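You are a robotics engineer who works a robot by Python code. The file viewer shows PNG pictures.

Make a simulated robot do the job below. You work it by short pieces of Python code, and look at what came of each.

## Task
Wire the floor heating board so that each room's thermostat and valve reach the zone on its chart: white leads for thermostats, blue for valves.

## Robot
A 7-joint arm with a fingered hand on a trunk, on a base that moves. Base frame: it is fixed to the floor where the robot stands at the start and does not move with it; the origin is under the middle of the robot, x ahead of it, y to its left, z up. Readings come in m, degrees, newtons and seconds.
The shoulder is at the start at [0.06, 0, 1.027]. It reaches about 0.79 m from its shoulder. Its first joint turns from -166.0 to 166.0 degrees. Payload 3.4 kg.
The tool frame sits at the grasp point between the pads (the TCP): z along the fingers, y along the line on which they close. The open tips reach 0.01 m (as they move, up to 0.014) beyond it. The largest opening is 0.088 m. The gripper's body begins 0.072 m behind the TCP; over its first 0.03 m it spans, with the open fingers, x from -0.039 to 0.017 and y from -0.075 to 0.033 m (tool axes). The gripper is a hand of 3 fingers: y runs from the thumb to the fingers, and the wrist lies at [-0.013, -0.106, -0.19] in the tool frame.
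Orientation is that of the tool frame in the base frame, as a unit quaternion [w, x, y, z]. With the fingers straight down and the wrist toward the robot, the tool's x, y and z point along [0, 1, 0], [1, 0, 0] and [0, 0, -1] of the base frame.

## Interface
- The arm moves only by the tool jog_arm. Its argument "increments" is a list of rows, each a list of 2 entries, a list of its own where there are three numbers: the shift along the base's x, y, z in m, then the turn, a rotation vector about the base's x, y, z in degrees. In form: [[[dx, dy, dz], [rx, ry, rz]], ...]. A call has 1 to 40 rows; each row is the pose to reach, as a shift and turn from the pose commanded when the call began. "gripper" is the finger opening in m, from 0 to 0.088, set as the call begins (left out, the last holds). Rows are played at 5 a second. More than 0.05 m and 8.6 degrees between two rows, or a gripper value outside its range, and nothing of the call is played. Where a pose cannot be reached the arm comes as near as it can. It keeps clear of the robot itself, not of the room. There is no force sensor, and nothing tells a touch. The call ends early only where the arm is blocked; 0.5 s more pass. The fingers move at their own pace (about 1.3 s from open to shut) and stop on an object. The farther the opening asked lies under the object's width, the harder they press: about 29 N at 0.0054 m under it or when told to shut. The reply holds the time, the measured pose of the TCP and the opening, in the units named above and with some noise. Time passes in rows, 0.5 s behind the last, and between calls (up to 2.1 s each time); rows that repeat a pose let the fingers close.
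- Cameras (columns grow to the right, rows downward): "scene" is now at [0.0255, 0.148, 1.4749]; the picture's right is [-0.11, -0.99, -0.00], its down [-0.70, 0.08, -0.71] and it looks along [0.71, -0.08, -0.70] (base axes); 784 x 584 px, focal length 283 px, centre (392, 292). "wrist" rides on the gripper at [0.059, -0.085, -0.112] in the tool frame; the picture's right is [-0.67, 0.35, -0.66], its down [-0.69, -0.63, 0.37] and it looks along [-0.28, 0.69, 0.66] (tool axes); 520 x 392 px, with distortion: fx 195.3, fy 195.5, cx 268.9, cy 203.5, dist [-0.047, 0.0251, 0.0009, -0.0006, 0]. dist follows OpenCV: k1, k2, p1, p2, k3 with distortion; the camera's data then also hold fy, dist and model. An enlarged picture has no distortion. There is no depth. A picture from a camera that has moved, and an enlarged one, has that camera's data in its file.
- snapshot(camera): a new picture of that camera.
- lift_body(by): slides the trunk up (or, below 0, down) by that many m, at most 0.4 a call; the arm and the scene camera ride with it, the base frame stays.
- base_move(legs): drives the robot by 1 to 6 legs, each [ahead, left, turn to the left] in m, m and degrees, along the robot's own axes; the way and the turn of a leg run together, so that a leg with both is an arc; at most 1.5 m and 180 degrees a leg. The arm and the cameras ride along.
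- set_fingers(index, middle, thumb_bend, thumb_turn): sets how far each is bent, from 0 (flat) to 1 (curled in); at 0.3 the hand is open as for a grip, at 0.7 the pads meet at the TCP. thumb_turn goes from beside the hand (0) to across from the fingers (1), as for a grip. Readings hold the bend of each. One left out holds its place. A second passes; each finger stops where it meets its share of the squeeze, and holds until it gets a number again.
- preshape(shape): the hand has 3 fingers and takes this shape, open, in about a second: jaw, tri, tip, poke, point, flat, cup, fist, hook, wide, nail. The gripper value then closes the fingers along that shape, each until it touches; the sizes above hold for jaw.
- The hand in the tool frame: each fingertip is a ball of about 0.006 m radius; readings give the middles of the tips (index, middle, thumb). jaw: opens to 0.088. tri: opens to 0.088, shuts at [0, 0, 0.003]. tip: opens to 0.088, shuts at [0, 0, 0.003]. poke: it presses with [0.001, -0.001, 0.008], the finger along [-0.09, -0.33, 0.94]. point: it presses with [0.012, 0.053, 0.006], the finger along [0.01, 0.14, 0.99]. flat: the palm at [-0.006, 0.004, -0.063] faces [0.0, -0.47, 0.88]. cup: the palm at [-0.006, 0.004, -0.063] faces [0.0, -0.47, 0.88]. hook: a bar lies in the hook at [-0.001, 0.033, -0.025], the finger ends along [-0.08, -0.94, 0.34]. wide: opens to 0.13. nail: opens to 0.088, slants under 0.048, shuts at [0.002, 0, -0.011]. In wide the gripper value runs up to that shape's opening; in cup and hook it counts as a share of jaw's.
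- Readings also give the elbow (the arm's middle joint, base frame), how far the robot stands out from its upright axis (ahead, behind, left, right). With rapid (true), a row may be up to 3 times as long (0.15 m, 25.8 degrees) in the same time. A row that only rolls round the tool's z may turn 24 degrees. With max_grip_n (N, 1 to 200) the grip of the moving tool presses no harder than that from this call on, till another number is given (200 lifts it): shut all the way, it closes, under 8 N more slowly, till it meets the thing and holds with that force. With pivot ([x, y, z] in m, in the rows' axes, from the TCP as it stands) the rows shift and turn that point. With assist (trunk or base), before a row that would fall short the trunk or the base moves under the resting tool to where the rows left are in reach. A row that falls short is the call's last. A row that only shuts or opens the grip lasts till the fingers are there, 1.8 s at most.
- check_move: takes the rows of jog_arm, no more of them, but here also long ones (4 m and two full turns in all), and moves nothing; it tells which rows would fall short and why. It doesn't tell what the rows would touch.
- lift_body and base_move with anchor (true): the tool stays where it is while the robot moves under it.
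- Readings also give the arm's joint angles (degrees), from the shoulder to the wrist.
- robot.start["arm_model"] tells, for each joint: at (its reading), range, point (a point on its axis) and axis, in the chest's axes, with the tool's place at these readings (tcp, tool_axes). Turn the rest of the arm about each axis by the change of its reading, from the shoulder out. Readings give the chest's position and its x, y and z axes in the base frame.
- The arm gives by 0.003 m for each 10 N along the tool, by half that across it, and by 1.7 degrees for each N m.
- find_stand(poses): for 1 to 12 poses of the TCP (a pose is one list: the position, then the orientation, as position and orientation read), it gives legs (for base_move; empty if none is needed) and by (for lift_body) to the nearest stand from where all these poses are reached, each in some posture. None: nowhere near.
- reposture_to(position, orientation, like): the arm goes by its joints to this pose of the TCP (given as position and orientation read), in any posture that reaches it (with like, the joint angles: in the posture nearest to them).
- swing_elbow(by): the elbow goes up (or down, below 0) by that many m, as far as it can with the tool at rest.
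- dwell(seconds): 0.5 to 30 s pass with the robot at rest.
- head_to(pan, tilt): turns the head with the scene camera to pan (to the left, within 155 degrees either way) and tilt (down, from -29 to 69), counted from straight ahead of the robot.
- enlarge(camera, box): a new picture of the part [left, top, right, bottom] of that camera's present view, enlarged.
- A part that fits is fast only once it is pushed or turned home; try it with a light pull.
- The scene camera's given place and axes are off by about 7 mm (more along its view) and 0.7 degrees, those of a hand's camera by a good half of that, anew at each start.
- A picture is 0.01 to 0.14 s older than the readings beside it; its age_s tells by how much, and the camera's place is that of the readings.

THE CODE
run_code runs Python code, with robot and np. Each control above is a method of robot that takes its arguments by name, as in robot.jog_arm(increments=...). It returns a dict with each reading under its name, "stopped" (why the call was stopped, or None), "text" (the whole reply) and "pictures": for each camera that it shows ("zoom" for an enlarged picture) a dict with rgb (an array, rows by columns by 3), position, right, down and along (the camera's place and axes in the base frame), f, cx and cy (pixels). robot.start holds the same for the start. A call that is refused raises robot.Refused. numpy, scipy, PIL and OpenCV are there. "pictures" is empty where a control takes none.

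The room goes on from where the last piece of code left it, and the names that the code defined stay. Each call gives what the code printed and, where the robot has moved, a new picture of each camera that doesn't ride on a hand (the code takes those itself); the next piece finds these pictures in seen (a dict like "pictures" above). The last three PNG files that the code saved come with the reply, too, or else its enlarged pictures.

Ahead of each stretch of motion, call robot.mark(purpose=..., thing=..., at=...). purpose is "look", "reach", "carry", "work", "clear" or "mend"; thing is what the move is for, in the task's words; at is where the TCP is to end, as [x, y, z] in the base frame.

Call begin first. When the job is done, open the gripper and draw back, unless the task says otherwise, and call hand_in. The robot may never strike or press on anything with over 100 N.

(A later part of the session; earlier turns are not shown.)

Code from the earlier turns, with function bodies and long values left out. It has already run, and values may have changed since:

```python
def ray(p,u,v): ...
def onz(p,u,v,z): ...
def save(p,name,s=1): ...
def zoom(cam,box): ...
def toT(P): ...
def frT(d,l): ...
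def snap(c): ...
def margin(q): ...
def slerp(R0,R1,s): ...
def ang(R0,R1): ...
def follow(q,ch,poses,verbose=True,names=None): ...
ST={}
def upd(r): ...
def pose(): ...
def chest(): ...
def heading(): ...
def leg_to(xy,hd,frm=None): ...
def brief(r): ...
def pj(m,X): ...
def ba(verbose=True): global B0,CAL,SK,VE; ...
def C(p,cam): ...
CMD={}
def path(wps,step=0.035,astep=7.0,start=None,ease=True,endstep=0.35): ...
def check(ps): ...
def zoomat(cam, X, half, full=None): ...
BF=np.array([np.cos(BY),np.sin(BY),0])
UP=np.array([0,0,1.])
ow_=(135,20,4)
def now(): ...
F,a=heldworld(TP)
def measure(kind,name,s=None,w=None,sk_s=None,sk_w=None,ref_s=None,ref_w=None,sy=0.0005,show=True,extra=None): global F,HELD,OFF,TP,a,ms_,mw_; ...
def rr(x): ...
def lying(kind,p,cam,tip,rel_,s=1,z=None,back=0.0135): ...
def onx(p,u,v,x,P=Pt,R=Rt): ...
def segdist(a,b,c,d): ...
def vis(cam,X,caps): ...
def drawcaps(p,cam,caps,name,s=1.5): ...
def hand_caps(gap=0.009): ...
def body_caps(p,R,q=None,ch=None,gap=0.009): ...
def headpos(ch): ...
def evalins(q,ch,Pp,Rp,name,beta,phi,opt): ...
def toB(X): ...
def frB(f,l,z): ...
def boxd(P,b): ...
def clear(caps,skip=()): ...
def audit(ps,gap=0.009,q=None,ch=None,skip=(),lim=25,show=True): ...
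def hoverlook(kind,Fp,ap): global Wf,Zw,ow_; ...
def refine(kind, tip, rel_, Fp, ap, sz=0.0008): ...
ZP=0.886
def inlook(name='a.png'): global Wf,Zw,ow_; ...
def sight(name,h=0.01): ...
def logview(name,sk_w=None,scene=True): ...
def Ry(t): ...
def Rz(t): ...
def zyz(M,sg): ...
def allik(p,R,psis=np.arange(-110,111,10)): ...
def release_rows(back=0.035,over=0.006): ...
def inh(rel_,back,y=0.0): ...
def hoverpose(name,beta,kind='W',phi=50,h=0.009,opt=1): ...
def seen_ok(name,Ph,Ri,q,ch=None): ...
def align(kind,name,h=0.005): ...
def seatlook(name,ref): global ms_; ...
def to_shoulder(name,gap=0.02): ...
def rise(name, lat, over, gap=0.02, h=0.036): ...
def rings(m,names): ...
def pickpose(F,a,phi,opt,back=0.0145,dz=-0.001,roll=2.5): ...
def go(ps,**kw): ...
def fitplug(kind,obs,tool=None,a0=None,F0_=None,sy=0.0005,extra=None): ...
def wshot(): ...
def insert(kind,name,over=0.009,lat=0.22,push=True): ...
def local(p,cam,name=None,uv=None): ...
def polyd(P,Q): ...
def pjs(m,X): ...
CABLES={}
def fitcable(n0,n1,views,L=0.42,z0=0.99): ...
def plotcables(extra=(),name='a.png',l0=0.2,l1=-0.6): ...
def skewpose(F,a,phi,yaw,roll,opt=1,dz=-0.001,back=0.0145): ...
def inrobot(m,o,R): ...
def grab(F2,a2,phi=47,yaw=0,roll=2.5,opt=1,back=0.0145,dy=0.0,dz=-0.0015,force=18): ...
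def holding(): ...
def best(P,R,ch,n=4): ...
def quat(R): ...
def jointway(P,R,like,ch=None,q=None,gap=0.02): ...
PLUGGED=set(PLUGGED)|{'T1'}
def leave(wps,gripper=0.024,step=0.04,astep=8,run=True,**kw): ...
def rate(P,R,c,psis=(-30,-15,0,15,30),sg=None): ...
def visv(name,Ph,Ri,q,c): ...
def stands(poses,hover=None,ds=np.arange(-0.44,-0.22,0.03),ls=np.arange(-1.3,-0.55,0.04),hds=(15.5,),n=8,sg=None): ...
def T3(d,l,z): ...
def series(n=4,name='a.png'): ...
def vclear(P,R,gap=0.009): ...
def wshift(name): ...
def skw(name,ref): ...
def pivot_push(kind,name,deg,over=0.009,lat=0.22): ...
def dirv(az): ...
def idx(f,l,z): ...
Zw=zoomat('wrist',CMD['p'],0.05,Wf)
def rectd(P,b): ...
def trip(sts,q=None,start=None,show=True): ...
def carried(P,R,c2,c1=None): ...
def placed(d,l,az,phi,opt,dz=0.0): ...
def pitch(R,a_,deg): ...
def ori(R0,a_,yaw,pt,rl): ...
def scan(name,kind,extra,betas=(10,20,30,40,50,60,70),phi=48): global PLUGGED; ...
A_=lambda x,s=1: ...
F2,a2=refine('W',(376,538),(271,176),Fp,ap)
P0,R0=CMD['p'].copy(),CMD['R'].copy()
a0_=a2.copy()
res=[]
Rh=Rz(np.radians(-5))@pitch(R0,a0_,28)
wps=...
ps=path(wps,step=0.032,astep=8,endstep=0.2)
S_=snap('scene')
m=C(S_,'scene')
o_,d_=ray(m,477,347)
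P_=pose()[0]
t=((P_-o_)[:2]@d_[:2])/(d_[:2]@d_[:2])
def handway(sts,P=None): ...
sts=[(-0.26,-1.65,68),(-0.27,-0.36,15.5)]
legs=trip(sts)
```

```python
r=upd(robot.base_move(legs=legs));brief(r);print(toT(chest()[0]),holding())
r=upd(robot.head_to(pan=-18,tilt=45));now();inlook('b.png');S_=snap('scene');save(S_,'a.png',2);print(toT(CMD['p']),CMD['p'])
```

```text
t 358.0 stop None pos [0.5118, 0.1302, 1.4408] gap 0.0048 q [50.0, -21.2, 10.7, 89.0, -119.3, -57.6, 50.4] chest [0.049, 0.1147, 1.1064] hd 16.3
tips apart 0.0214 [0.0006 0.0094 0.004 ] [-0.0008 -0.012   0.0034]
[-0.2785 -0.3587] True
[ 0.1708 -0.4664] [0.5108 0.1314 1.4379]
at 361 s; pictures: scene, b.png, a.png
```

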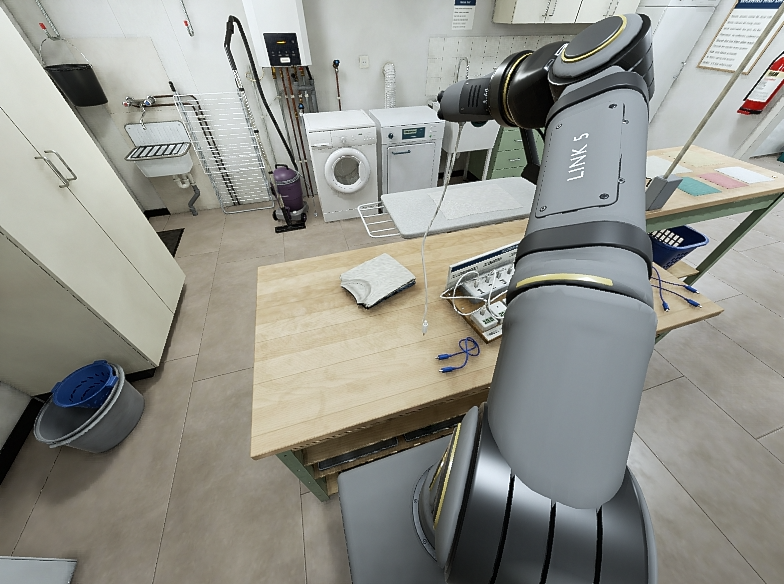

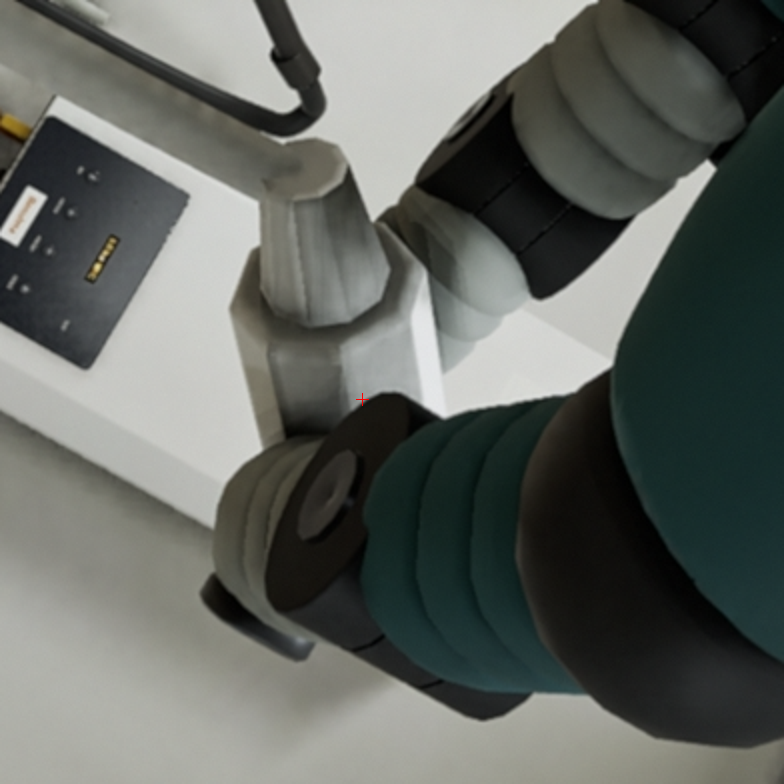

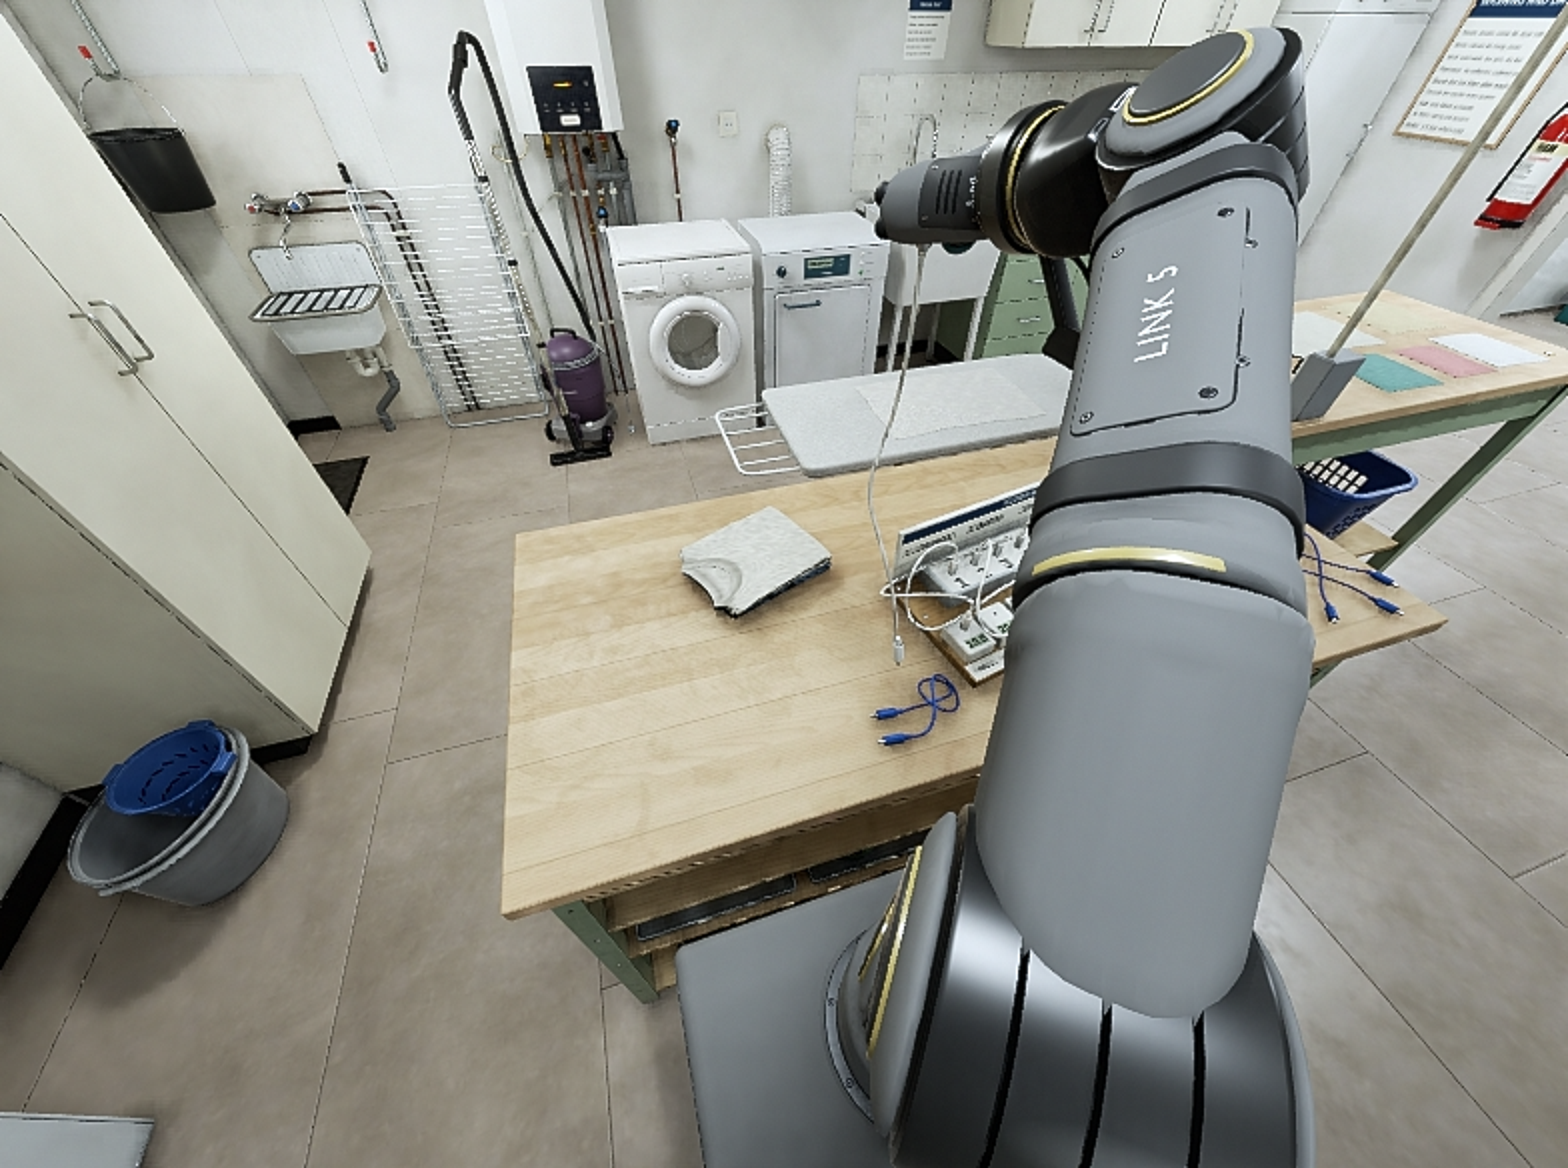

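```python
Ph,Ri=hoverpose('T2',30,'W',49)
caps=body_caps(Ph,Ri)
plotcables(extra=caps,l0=0.3,l1=-0.35)
for k,X in CABLES.items():
    print(k);print(np.round(toB(X[::6]),3).T)
print({n:np.round(toB(SK[n])[0],3) for n in('T1','T2','T3','T4','T5','ZT3','ZT4','ZT5','ZV1','V1','V2')})
m_,q_=rate(Ph,Ri,chest(),sg=-1);print(m_,np.round(q_));seen_ok('T2',Ph,Ri,q_)
for b in (15,20,25):
    Ph_,Ri_=hoverpose('T2',b,'W',49);m_,q_=rate(Ph_,Ri_,chest(),sg=-1);print(b,m_,np.round(q_));seen_ok('T2',Ph_,Ri_,q_)
save(zoom('scene',[400,230,560,350]),'b.png')
```

```text
ZT1-T3
[[ 0.     0.001  0.001 -0.    -0.003 -0.007 -0.012 -0.019 -0.031 -0.047 -0.064 -0.077 -0.082 -0.084 -0.087 -0.092 -0.094 -0.093 -0.093 -0.094]
 [ 0.     0.005  0.018  0.038  0.06   0.08   0.097  0.109  0.117  0.117  0.108  0.093  0.074  0.054  0.037  0.019  0.    -0.021 -0.042 -0.059]
 [ 0.965  0.984  0.999  1.005  1.002  0.994  0.981  0.966  0.949  0.935  0.925  0.923  0.93   0.941  0.954  0.965  0.976  0.983  0.982  0.973]]
ZT2-T4
[[-0.    -0.006 -0.019 -0.037 -0.054 -0.067 -0.077 -0.089 -0.104 -0.12  -0.134 -0.141 -0.136 -0.124 -0.113 -0.103 -0.095 -0.088 -0.088 -0.093]
 [-0.046 -0.044 -0.036 -0.024 -0.009  0.007  0.021  0.034  0.043  0.043  0.03   0.012 -0.005 -0.02  -0.033 -0.047 -0.063 -0.083 -0.103 -0.119]
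 [ 0.965  0.983  0.997  1.002  0.999  0.992  0.98   0.966  0.95   0.938  0.934  0.936  0.945  0.957  0.972  0.985  0.995  0.997  0.991  0.975]]
ZT4-T5
[[-0.    -0.006 -0.022 -0.044 -0.067 -0.088 -0.109 -0.129 -0.148 -0.157 -0.152 -0.136 -0.117 -0.102 -0.098 -0.103 -0.107 -0.107 -0.103 -0.097]
 [-0.138 -0.138 -0.137 -0.132 -0.126 -0.121 -0.115 -0.105 -0.09  -0.071 -0.052 -0.042 -0.048 -0.065 -0.085 -0.107 -0.13  -0.153 -0.171 -0.181]
 [ 0.965  0.984  0.997  1.002  0.999  0.994  0.989  0.983  0.977  0.974  0.975  0.978  0.982  0.987  0.991  0.995  0.998  0.998  0.991  0.975]]
{'T1': array([-0.095,  0.053,  0.923]), 'T2': array([-0.095, -0.006,  0.923]), 'T3': array([-0.095, -0.065,  0.923]), 'T4': array([-0.095, -0.124,  0.923]), 'T5': array([-0.095, -0.183,  0.923]), 'ZT3': array([-0.   , -0.092,  0.929]), 'ZT4': array([-0.   , -0.138,  0.929]), 'ZT5': array([-0.   , -0.184,  0.929]), 'ZV1': array([ 0.   , -0.247,  0.929]), 'V1': array([-0.107, -0.247,  0.937]), 'V2': array([-0.107, -0.307,  0.937])}
46.32134220472827 [ 59.  38.   0. 101. -87. -44. 113.]
vis [(np.float64(15.0), 'tip'), (np.float64(7.9), 'tip'), (np.float64(13.2), 'finger')]
15 35.202032698257696 [ 55.  32.   0. 112. -62. -33. 100.]
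vis [(np.float64(13.6), 'finger'), (np.float64(6.9), 'finger'), (np.float64(10.6), 'cam')]
20 38.50483533257611 [ 57.  34.   0. 108. -72. -36. 105.]
vis [(np.float64(14.4), 'finger'), (np.float64(7.9), 'finger'), (np.float64(12.8), 'finger')]
25 42.216759060907705 [ 58.  36.   0. 105. -80. -40. 109.]
vis [(np.float64(15.1), 'tip'), (np.float64(8.0), 'tip'), (np.float64(13.0), 'finger')]
at 363 s; pictures: a.png, b.png
```

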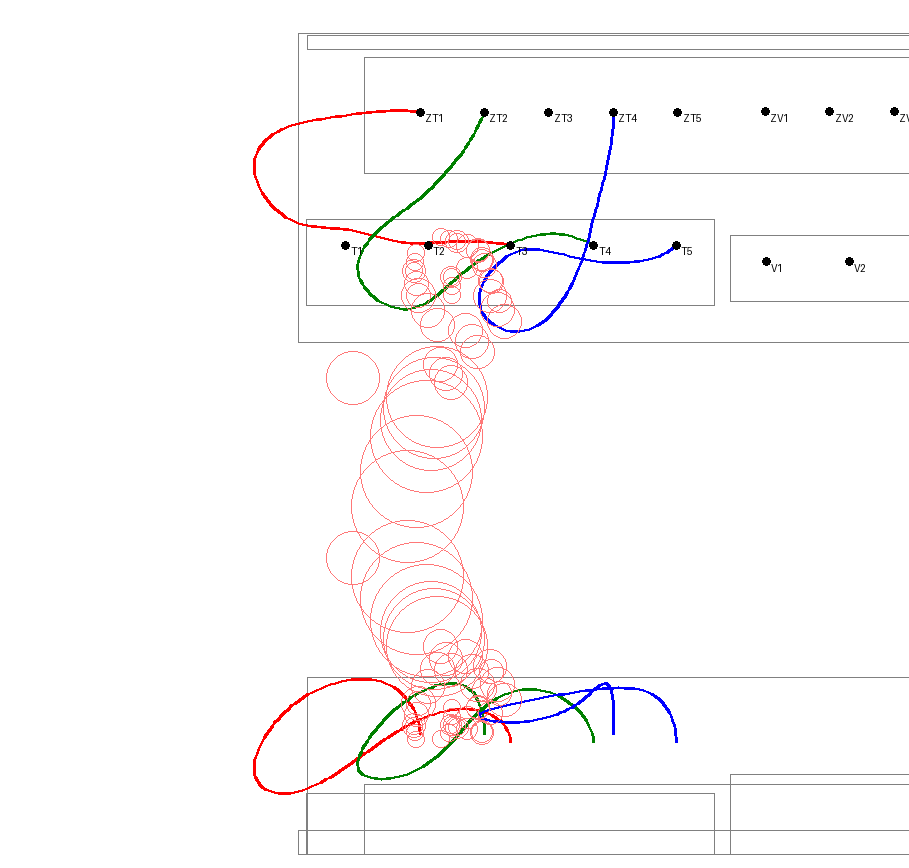

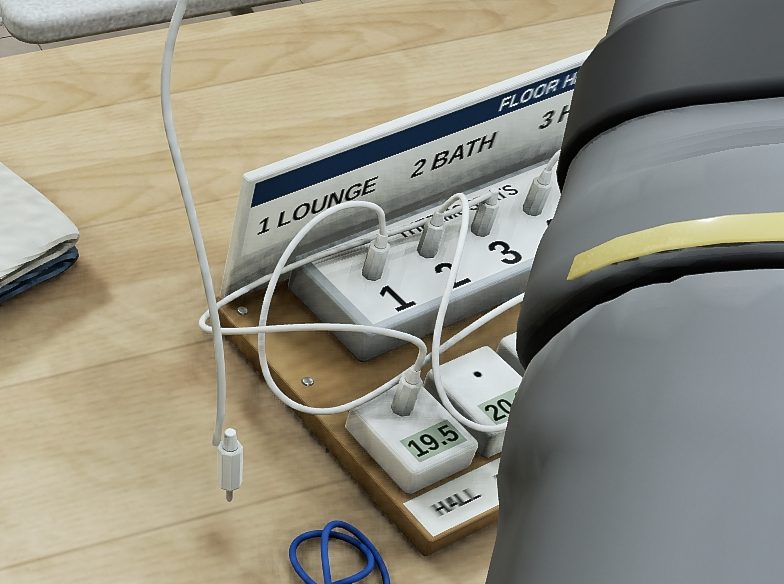

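```python
Ph,Ri=hoverpose('T2',25,'W',49.5)
P0,R0=CMD['p'].copy(),CMD['R'].copy();print(ang(R0,Ri))
wps=[(T3(0.235,-0.345,1.385),R0),(T3(0.205,-0.385,1.27),slerp(R0,Ri,0.2)),(T3(0.15,-0.49,1.15),slerp(R0,Ri,0.6)),(T3(0.14,-0.62,1.07),slerp(R0,Ri,0.95)),(Ph-BF*0.022+UP*0.055,Ri),(Ph-BF*0.02+UP*0.012,Ri)]
ps=path(wps,step=0.03,astep=8);Q=audit(ps,skip=('T2',));print(np.round(Q[::3]));print(check(ps))
```

```text
147.30162577740828
rows 30 end q [ 64.  33.   4. 107. -84. -40. 110.] err 0.0000 margin 4 max dq 7 min|q6| 32 {}
[[  52.  -22.   14.   90. -119.  -56.   51.]
 [  60.  -26.   32.   92. -118.  -47.   57.]
 [  63.  -33.   39.  106. -106.  -39.   57.]
 [  58.  -37.   34.  124.  -90.  -34.   54.]
 [  56.  -37.   29.  135.  -80.  -32.   60.]
 [  56.  -33.   23.  142.  -76.  -33.   70.]
 [  59.  -23.   16.  142.  -77.  -35.   82.]
 [  62.   -8.   10.  135.  -82.  -37.   99.]
 [  65.   10.    6.  123.  -89.  -40.  115.]
 [  64.   28.    4.  107.  -90.  -40.  118.]]
every row is in reach
fingertips at the last pose, as now bent (base frame): [[0.579, -0.096, 0.976], [0.541, -0.125, 1.004], [0.561, -0.084, 0.975]]
at 365 s; pictures: scene
```

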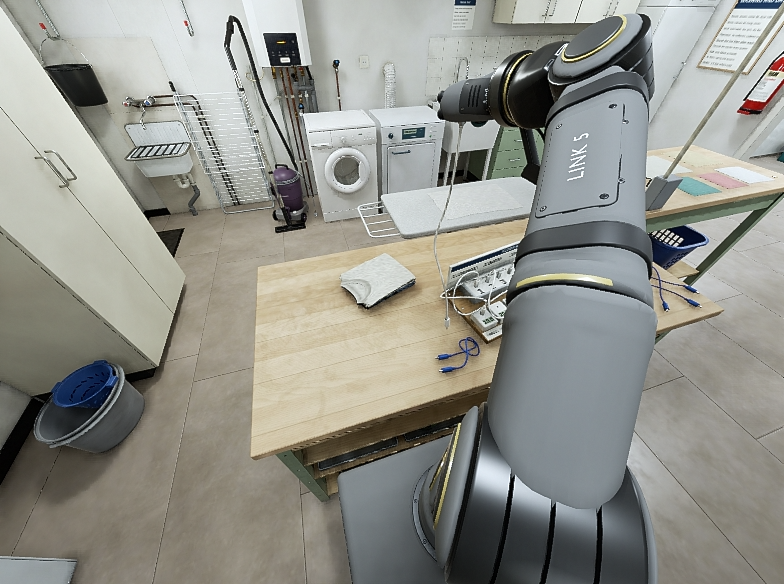

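```python
wps=[(T3(0.25,-0.335,1.385),R0),(T3(0.225,-0.385,1.27),slerp(R0,Ri,0.25)),(T3(0.175,-0.51,1.16),slerp(R0,Ri,0.7)),(T3(0.15,-0.63,1.08),slerp(R0,Ri,0.97)),(Ph-BF*0.022+UP*0.055,Ri)]
ps=path(wps,step=0.03,astep=8);Q=audit(ps,skip=('T2',))
assert margin(Q[np.argmax(Q[:,3])]).min()>7
go(ps);print(holding());inlook('b.png');S_=snap('scene');save(zoomat('scene',T3(0.2,-0.55,0.93),0.3,S_),'a.png');save(zoomat('scene',SK['T2']+UP*0.04,0.1,S_),'c.png')
```

```text
rows 29 end q [ 69.  27.  10. 107. -93. -39. 120.] err 0.0000 margin 13 max dq 7 min|q6| 29 {}
t 375.0 rows 29 stop None pos [ 0.5686 -0.0938  1.0216] err mm [1.7 0.2 3.5] deg 0.2 gap 0.0067 q [56.1, 26.7, -5.2, 107.1, -88.4, -42.8, 120.4]
tips apart 0.0216 [0.0006 0.0094 0.004 ] [-0.0022 -0.0122  0.0026]
True
at 375 s; pictures: scene, b.png, a.png, c.png
```

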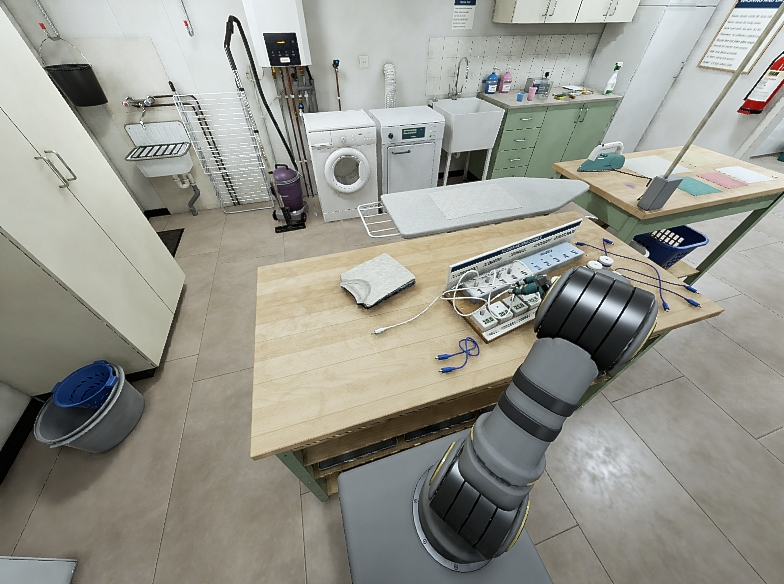

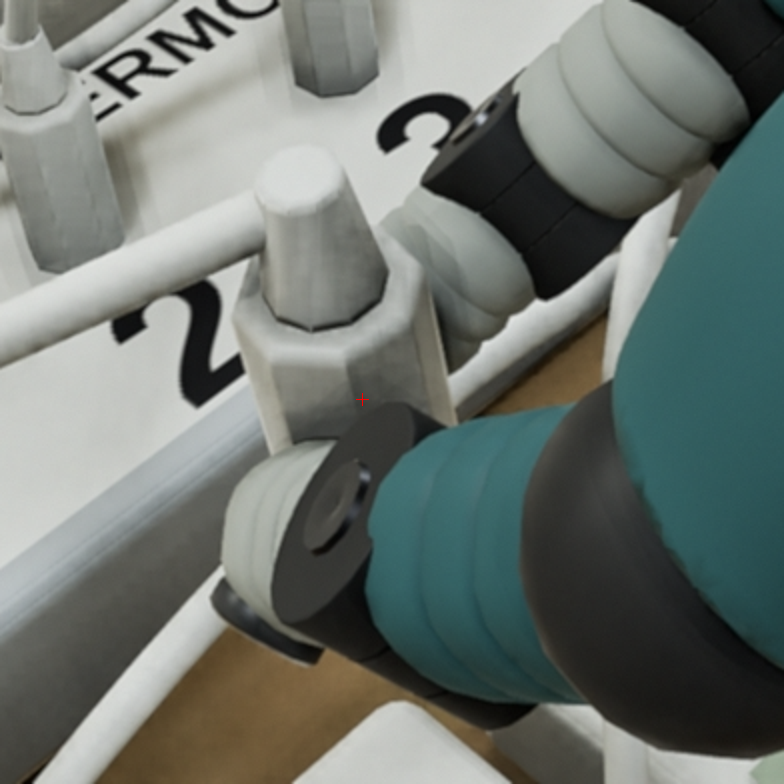

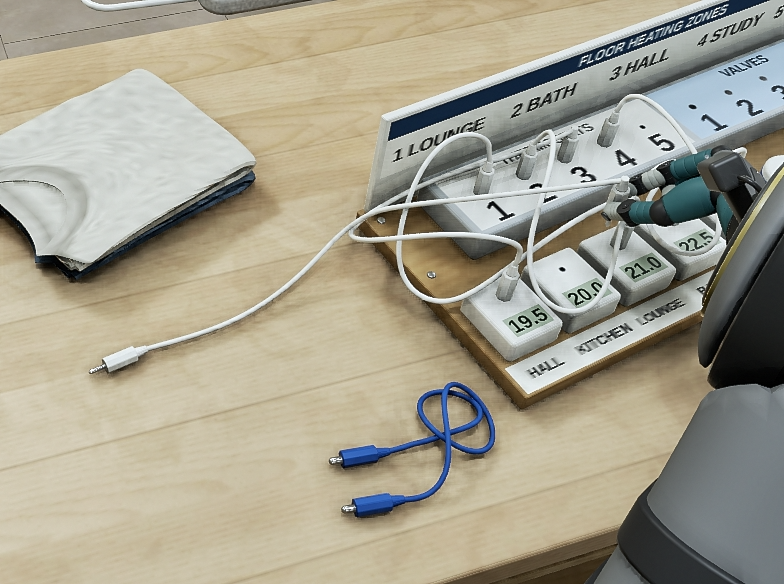

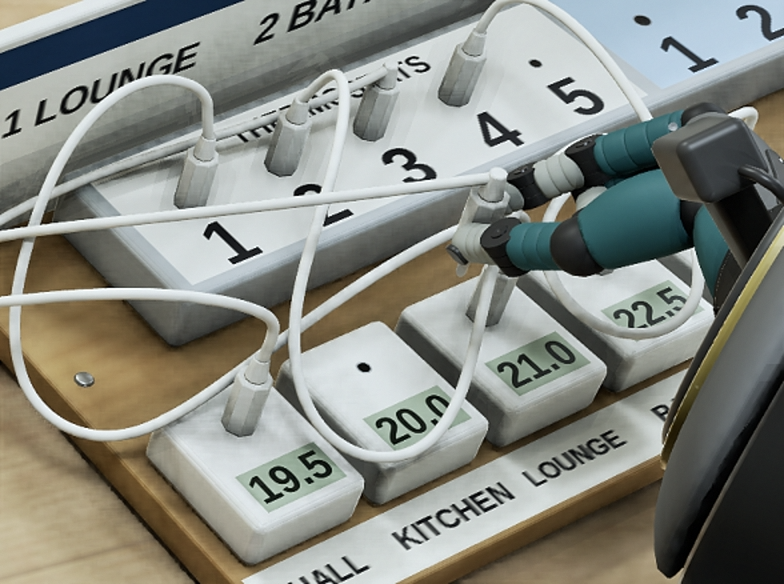

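```python
inh((303,176),(330,300),y=-0.0015)
ps=path([(Ph-BF*0.018+UP*0.018,Ri),(Ph-BF*0.008+UP*0.003,Ri),(Ph,Ri)],step=0.014,endstep=0.3);audit(ps,skip=('T2',))
go(ps);print(holding());sight('T2')
```

```text
len 0.0109 phi 50.8 off -0.0001 behind back 0.0112
rows 7 end q [ 55.  36.  -3. 105. -79. -42. 109.] err 0.0000 margin 40 max dq 2 min|q6| 42 {'plugT3': (13.1, 'mid', 6)}
t 376.8 rows 7 stop None pos [ 0.5871 -0.0854  0.9666] err mm [ 0.5 -1.1  3.5] deg 0.2 gap 0.0067 q [55.2, 35.6, -3.1, 105.1, -78.7, -41.1, 109.9]
tips apart 0.0216 [0.0006 0.0094 0.004 ] [-0.0022 -0.0122  0.0026]
True
at 378 s; pictures: scene, a.png, b.png, c.png
```

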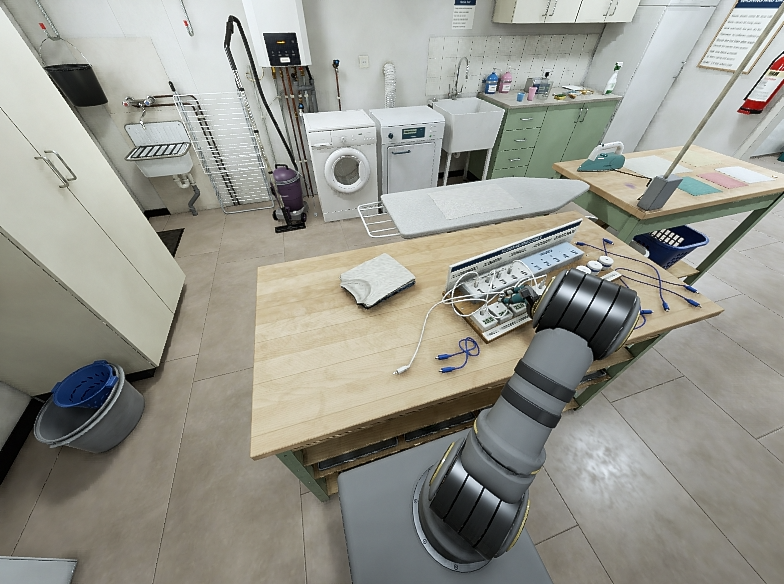

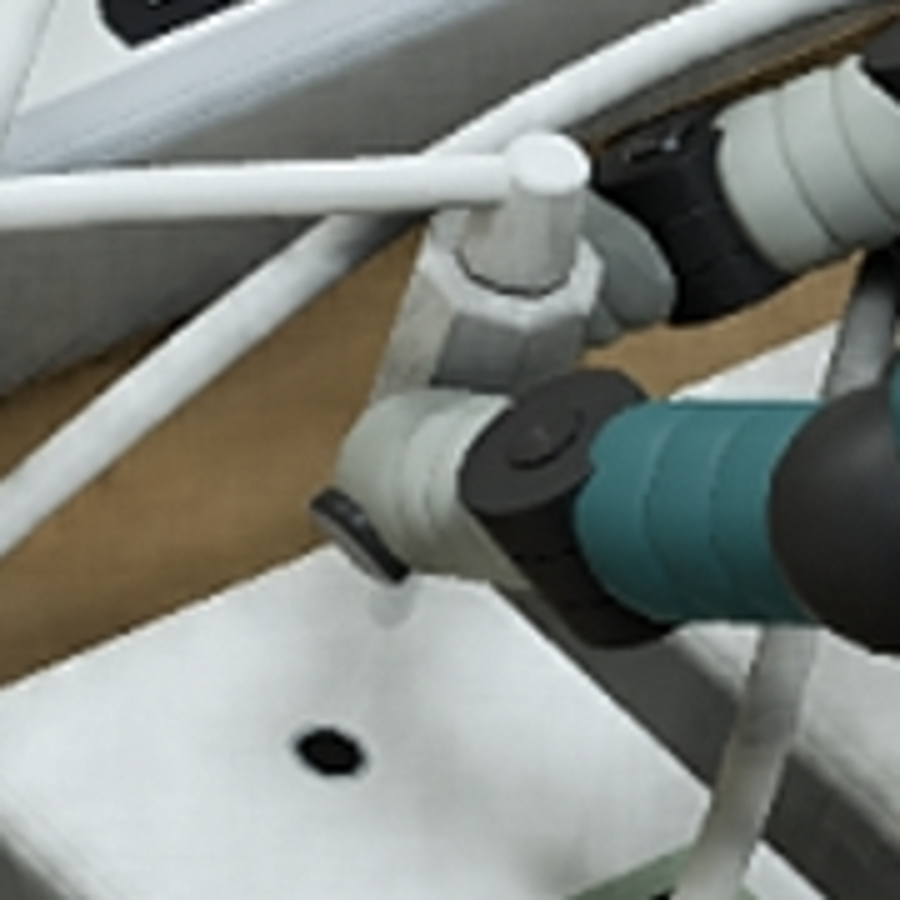

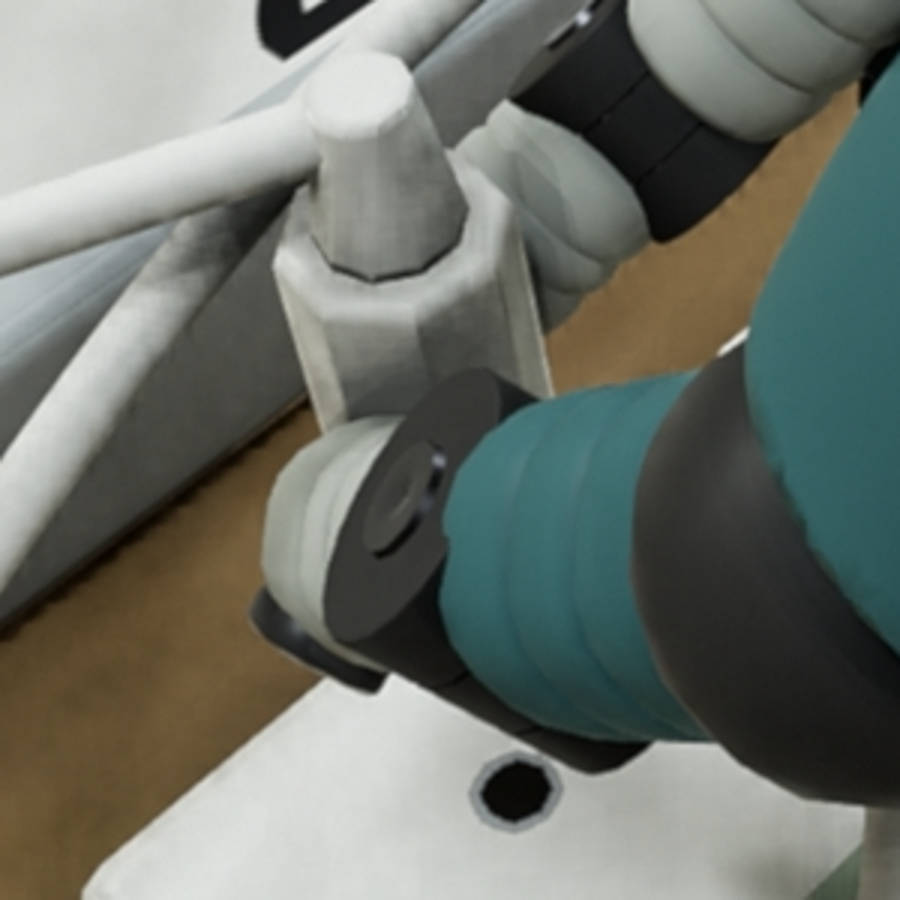

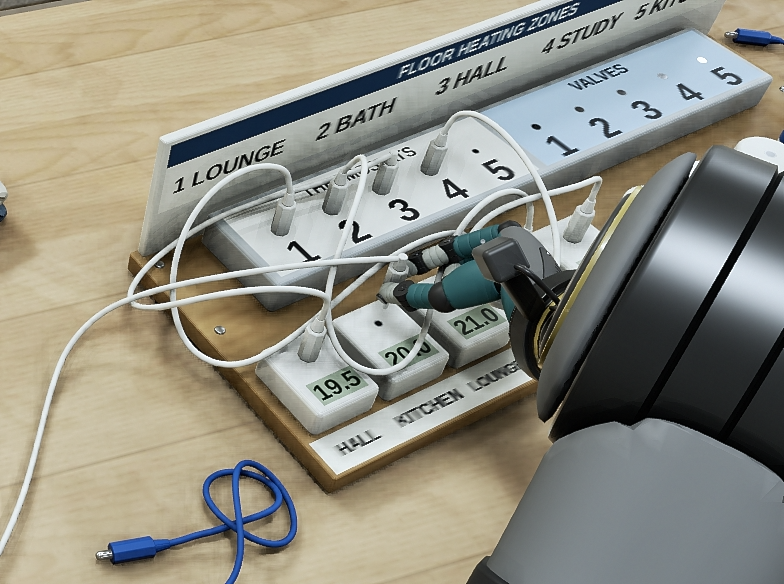

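```python
measure('W','T2',s=dict(tip=(392,607),rel=(547,163),back=(517,258)),w=dict(rel=(360,94),back=(391,222)),sk_w=(517,791),sk_s=(330,752),sy=0.0012)
```

```text
scene socket shift mm [-0.0519 -0.2581]
wrist socket shift mm [0.3032 0.4793]
res [-0.  -0.1  0.6 -0.3 -0.3 -0.2 -0.5 -0.3  0.4  0.9  0.6  0.2  0.4] sd mm [0.51 0.28 0.52]
axis in tool [-0.7704  0.0596  0.6348] phi 50.6 pinch behind face 0.0132 outward 0.0008
pin end - socket mm [ 0.9808 -0.8938 13.2268] axis [ 0.0364 -0.0538 -0.9979]
at 378 s; pictures: c.png
```

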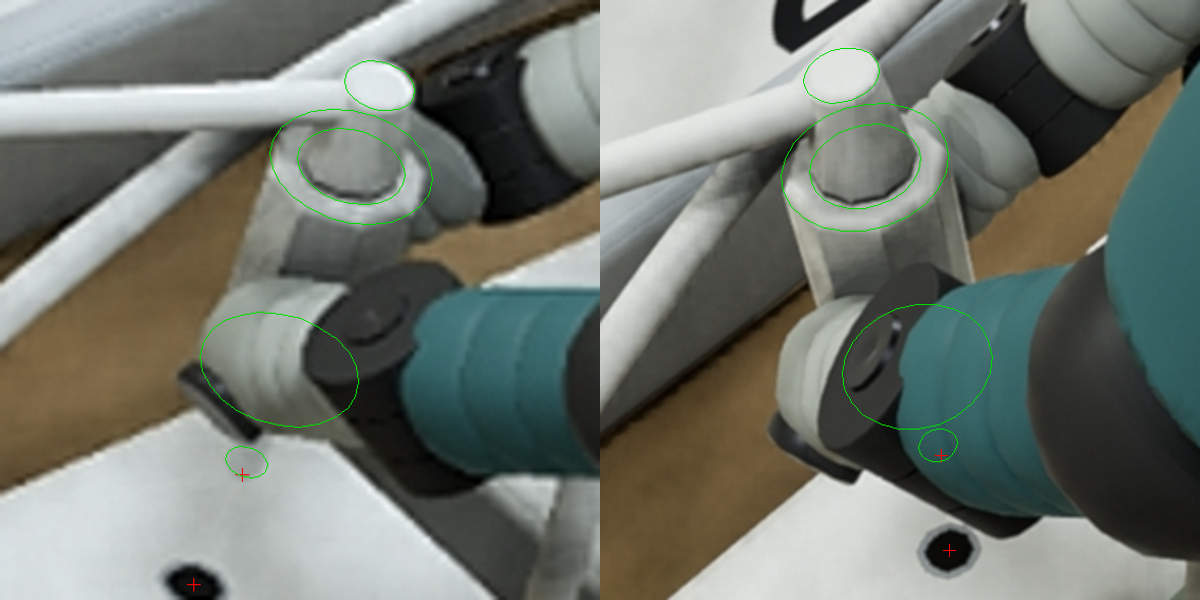

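```python
align('W','T2',0.004)
```

```text
t 378.9 rows 2 stop None pos [ 0.586  -0.0851  0.957 ] err mm [-0.7 -0.1  3.2] deg 0.3 gap 0.0067 q [55.2, 37.7, -3.6, 102.7, -83.1, -41.8, 116.3]
at 379 s; pictures: scene, a.png, b.png
```

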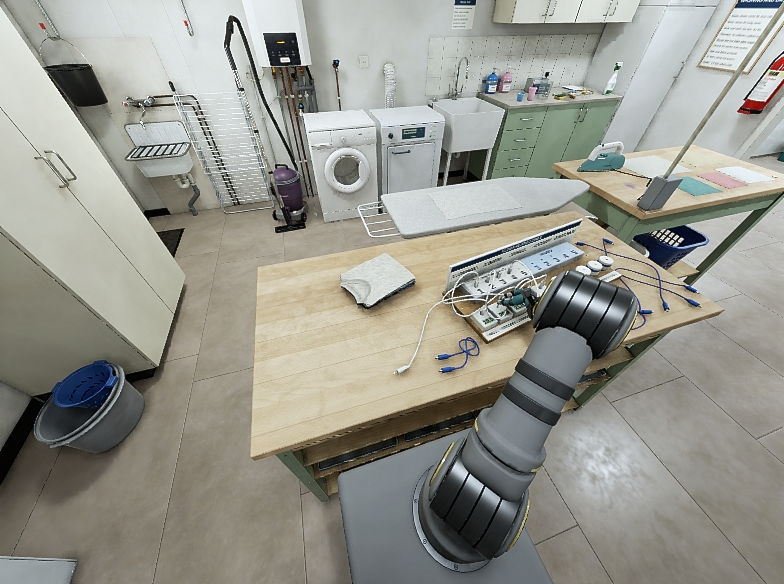

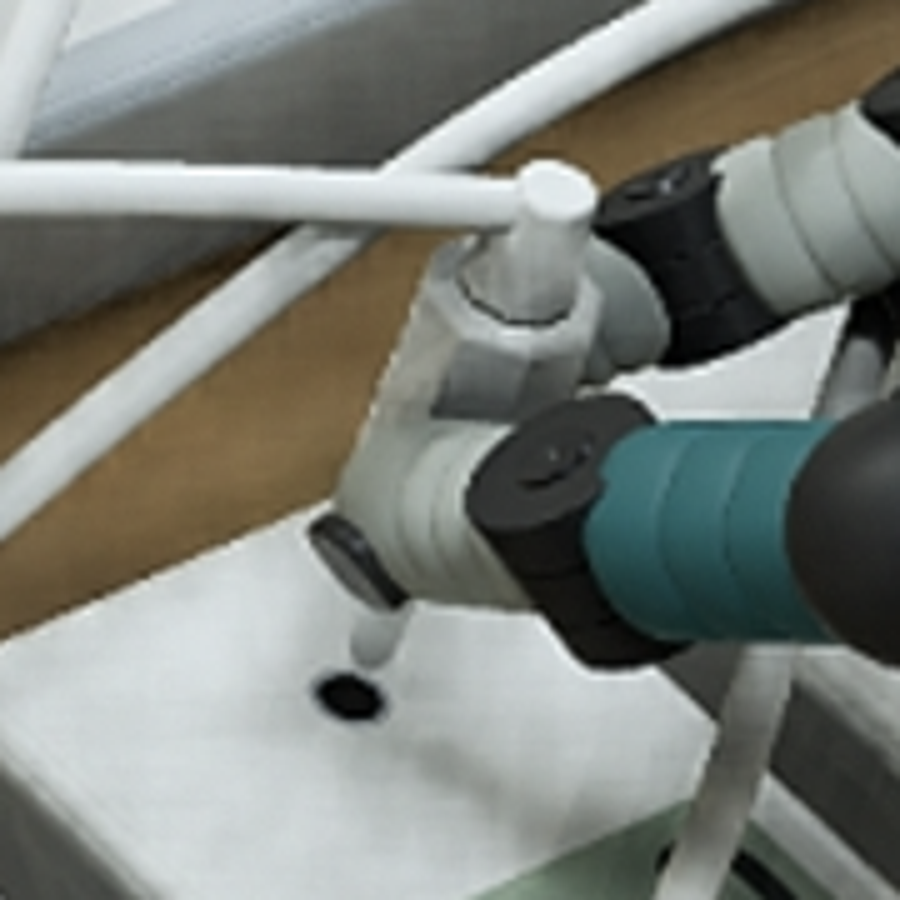

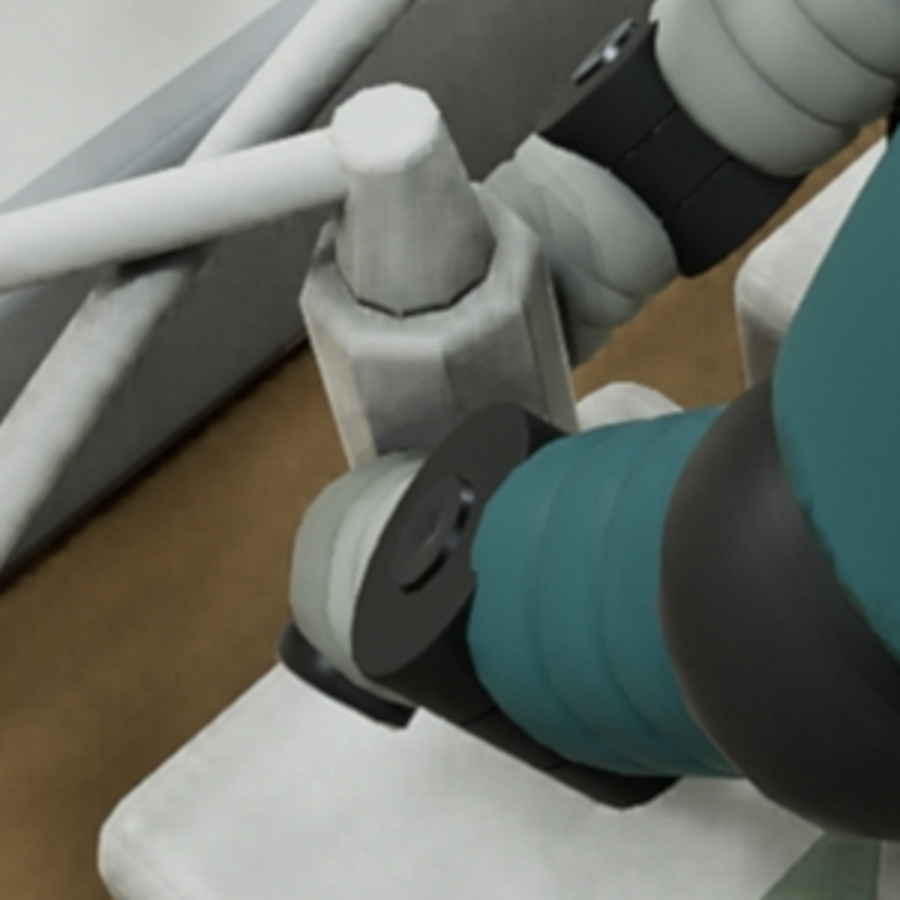

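```python
def skfix(name,sh):
    m=C(Zw,'wrist');dep=(SK[name]-m['position'])@m['along']
    return tuple((pj(m,SK[name])+np.array(sh)*1e-3*m['f']/dep-np.array(ow_[:2]))*ow_[2])
measure('W','T2',s=dict(tip=(371,648),rel=(556,191),back=(521,288)),w=dict(rel=(387,128),back=(418,256)),sk_w=skfix('T2',(0.3,0.48)),sk_s=(349,697),sy=0.0012)
```

```text
scene socket shift mm [-0.1132 -0.1919]
wrist socket shift mm [0.3  0.48]
res [ 0.  -0.   0.8 -0.2 -0.4  0.  -0.5 -0.3  0.2  0.7  1.2  0.3  0.4] sd mm [0.47 0.26 0.48]
axis in tool [-0.7683  0.0567  0.6375] phi 50.4 pinch behind face 0.0140 outward 0.0014
pin end - socket mm [ 0.7148 -0.584   2.9229] axis [-0.0037  0.0081 -1.    ]
at 379 s; pictures: c.png
```

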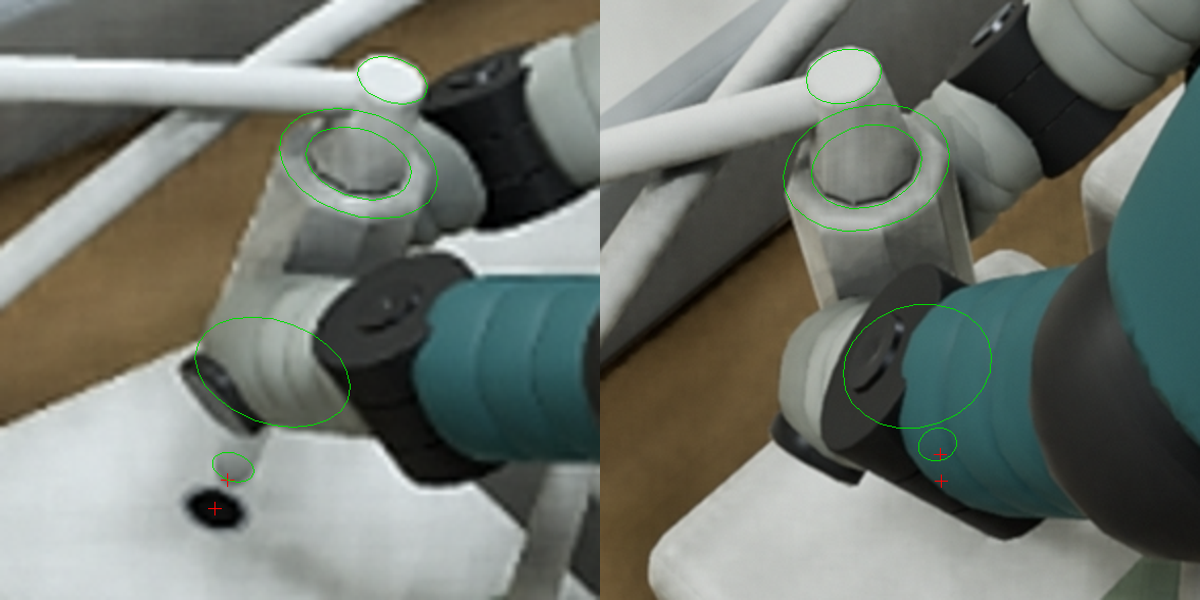

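```python
F=F+np.array([-0.00025,0.0002,0.00035])
robot.mark(purpose='work',thing='white plug into the KITCHEN thermostat socket',at=[float(x) for x in CMD['p']-UP*0.018])
ok=insert('W','T2')
seatlook('T2','ZT5')
```

```text
t 380.5 rows 5 stop None pos [ 0.5872 -0.0839  0.9499] err mm [0.9 0.7 5.4] deg 0.3 gap 0.0068 q [55.3, 38.9, -3.3, 102.6, -81.6, -41.8, 114.5]
entered: moved [ 1.2  1.2 -7.1] asked [-0.4648  0.384  -9.2729]
t 381.9 rows 6 stop None pos [ 0.5872 -0.0842  0.9361] err mm [-0.2 -1.2  8.6] deg 0.3 gap 0.0039 q [55.5, 41.2, -3.0, 101.9, -79.6, -42.1, 111.9]
pushed: moved [  0.   -0.3 -13.8] asked [  1.1607   1.6041 -17.    ] [[0.0017, 0.008, 0.0032], [-0.0068, -0.0026, -0.0498], [-0.0008, -0.01, 0.0023]]
scene socket shift mm [-0.0116 -0.2059]
at 382 s; pictures: scene, b.png, a.png
```

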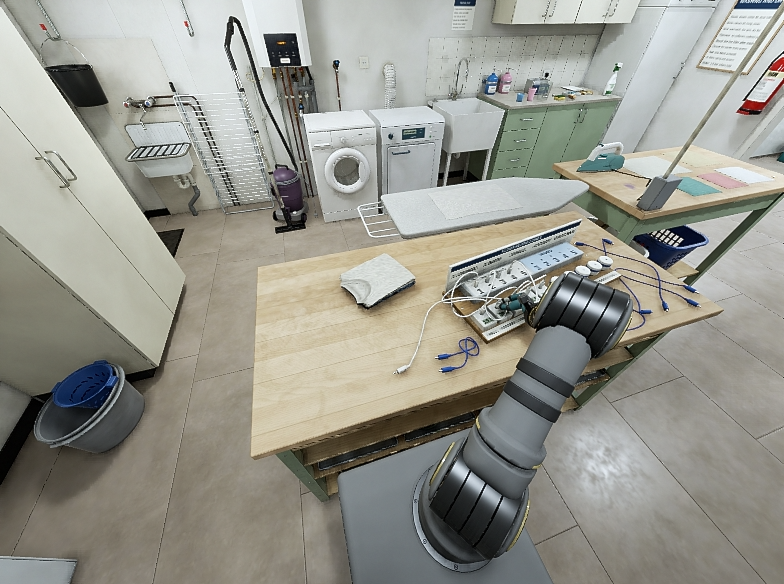

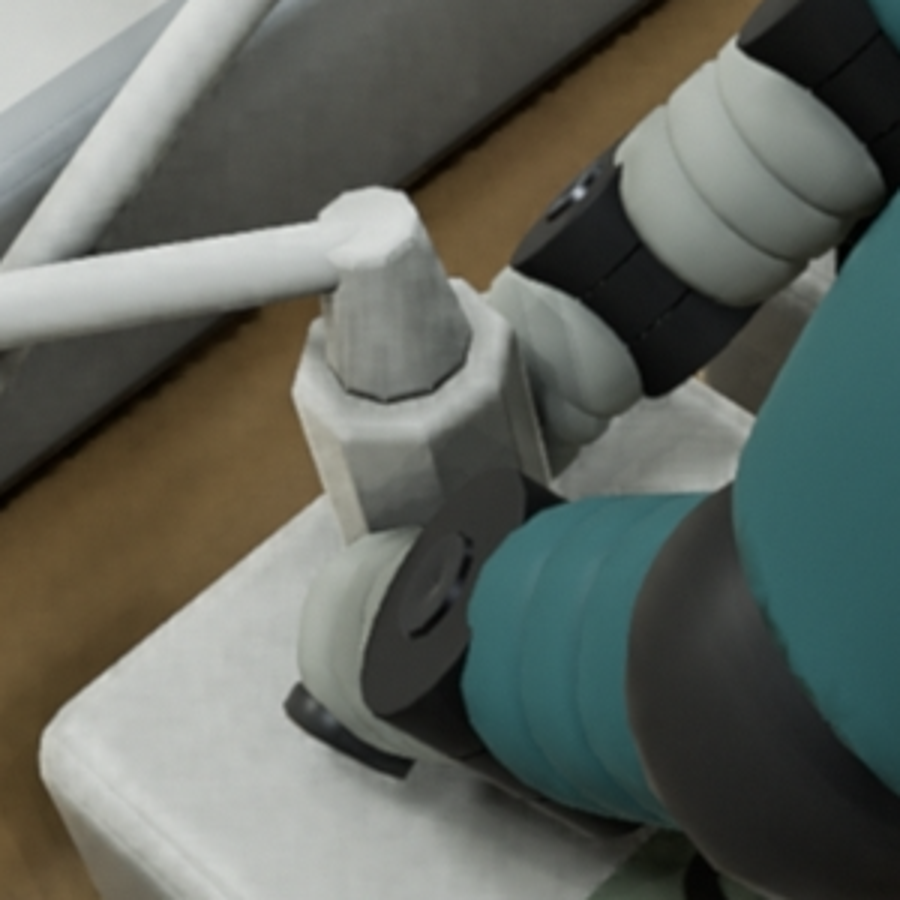

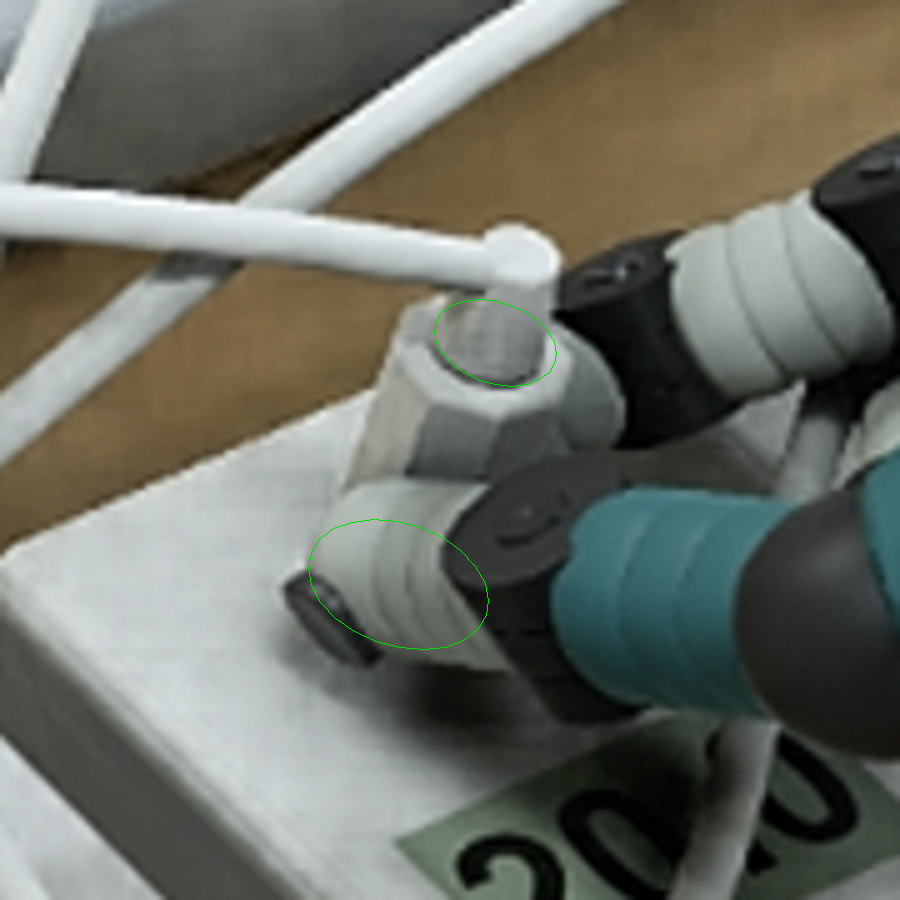

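```python
PLUGGED.add('T2')
S_=snap('scene');X=onz(C(S_,'scene'),402,370,ZP);print(toT(X));Z1=zoomat('scene',X,0.07,S_);save(Z1,'a.png');save(zoomat('scene',T3(0.18,-0.5,0.92),0.25,S_),'b.png')
```

```text
[ 0.0919 -0.3638]
at 382 s; pictures: a.png, b.png
```

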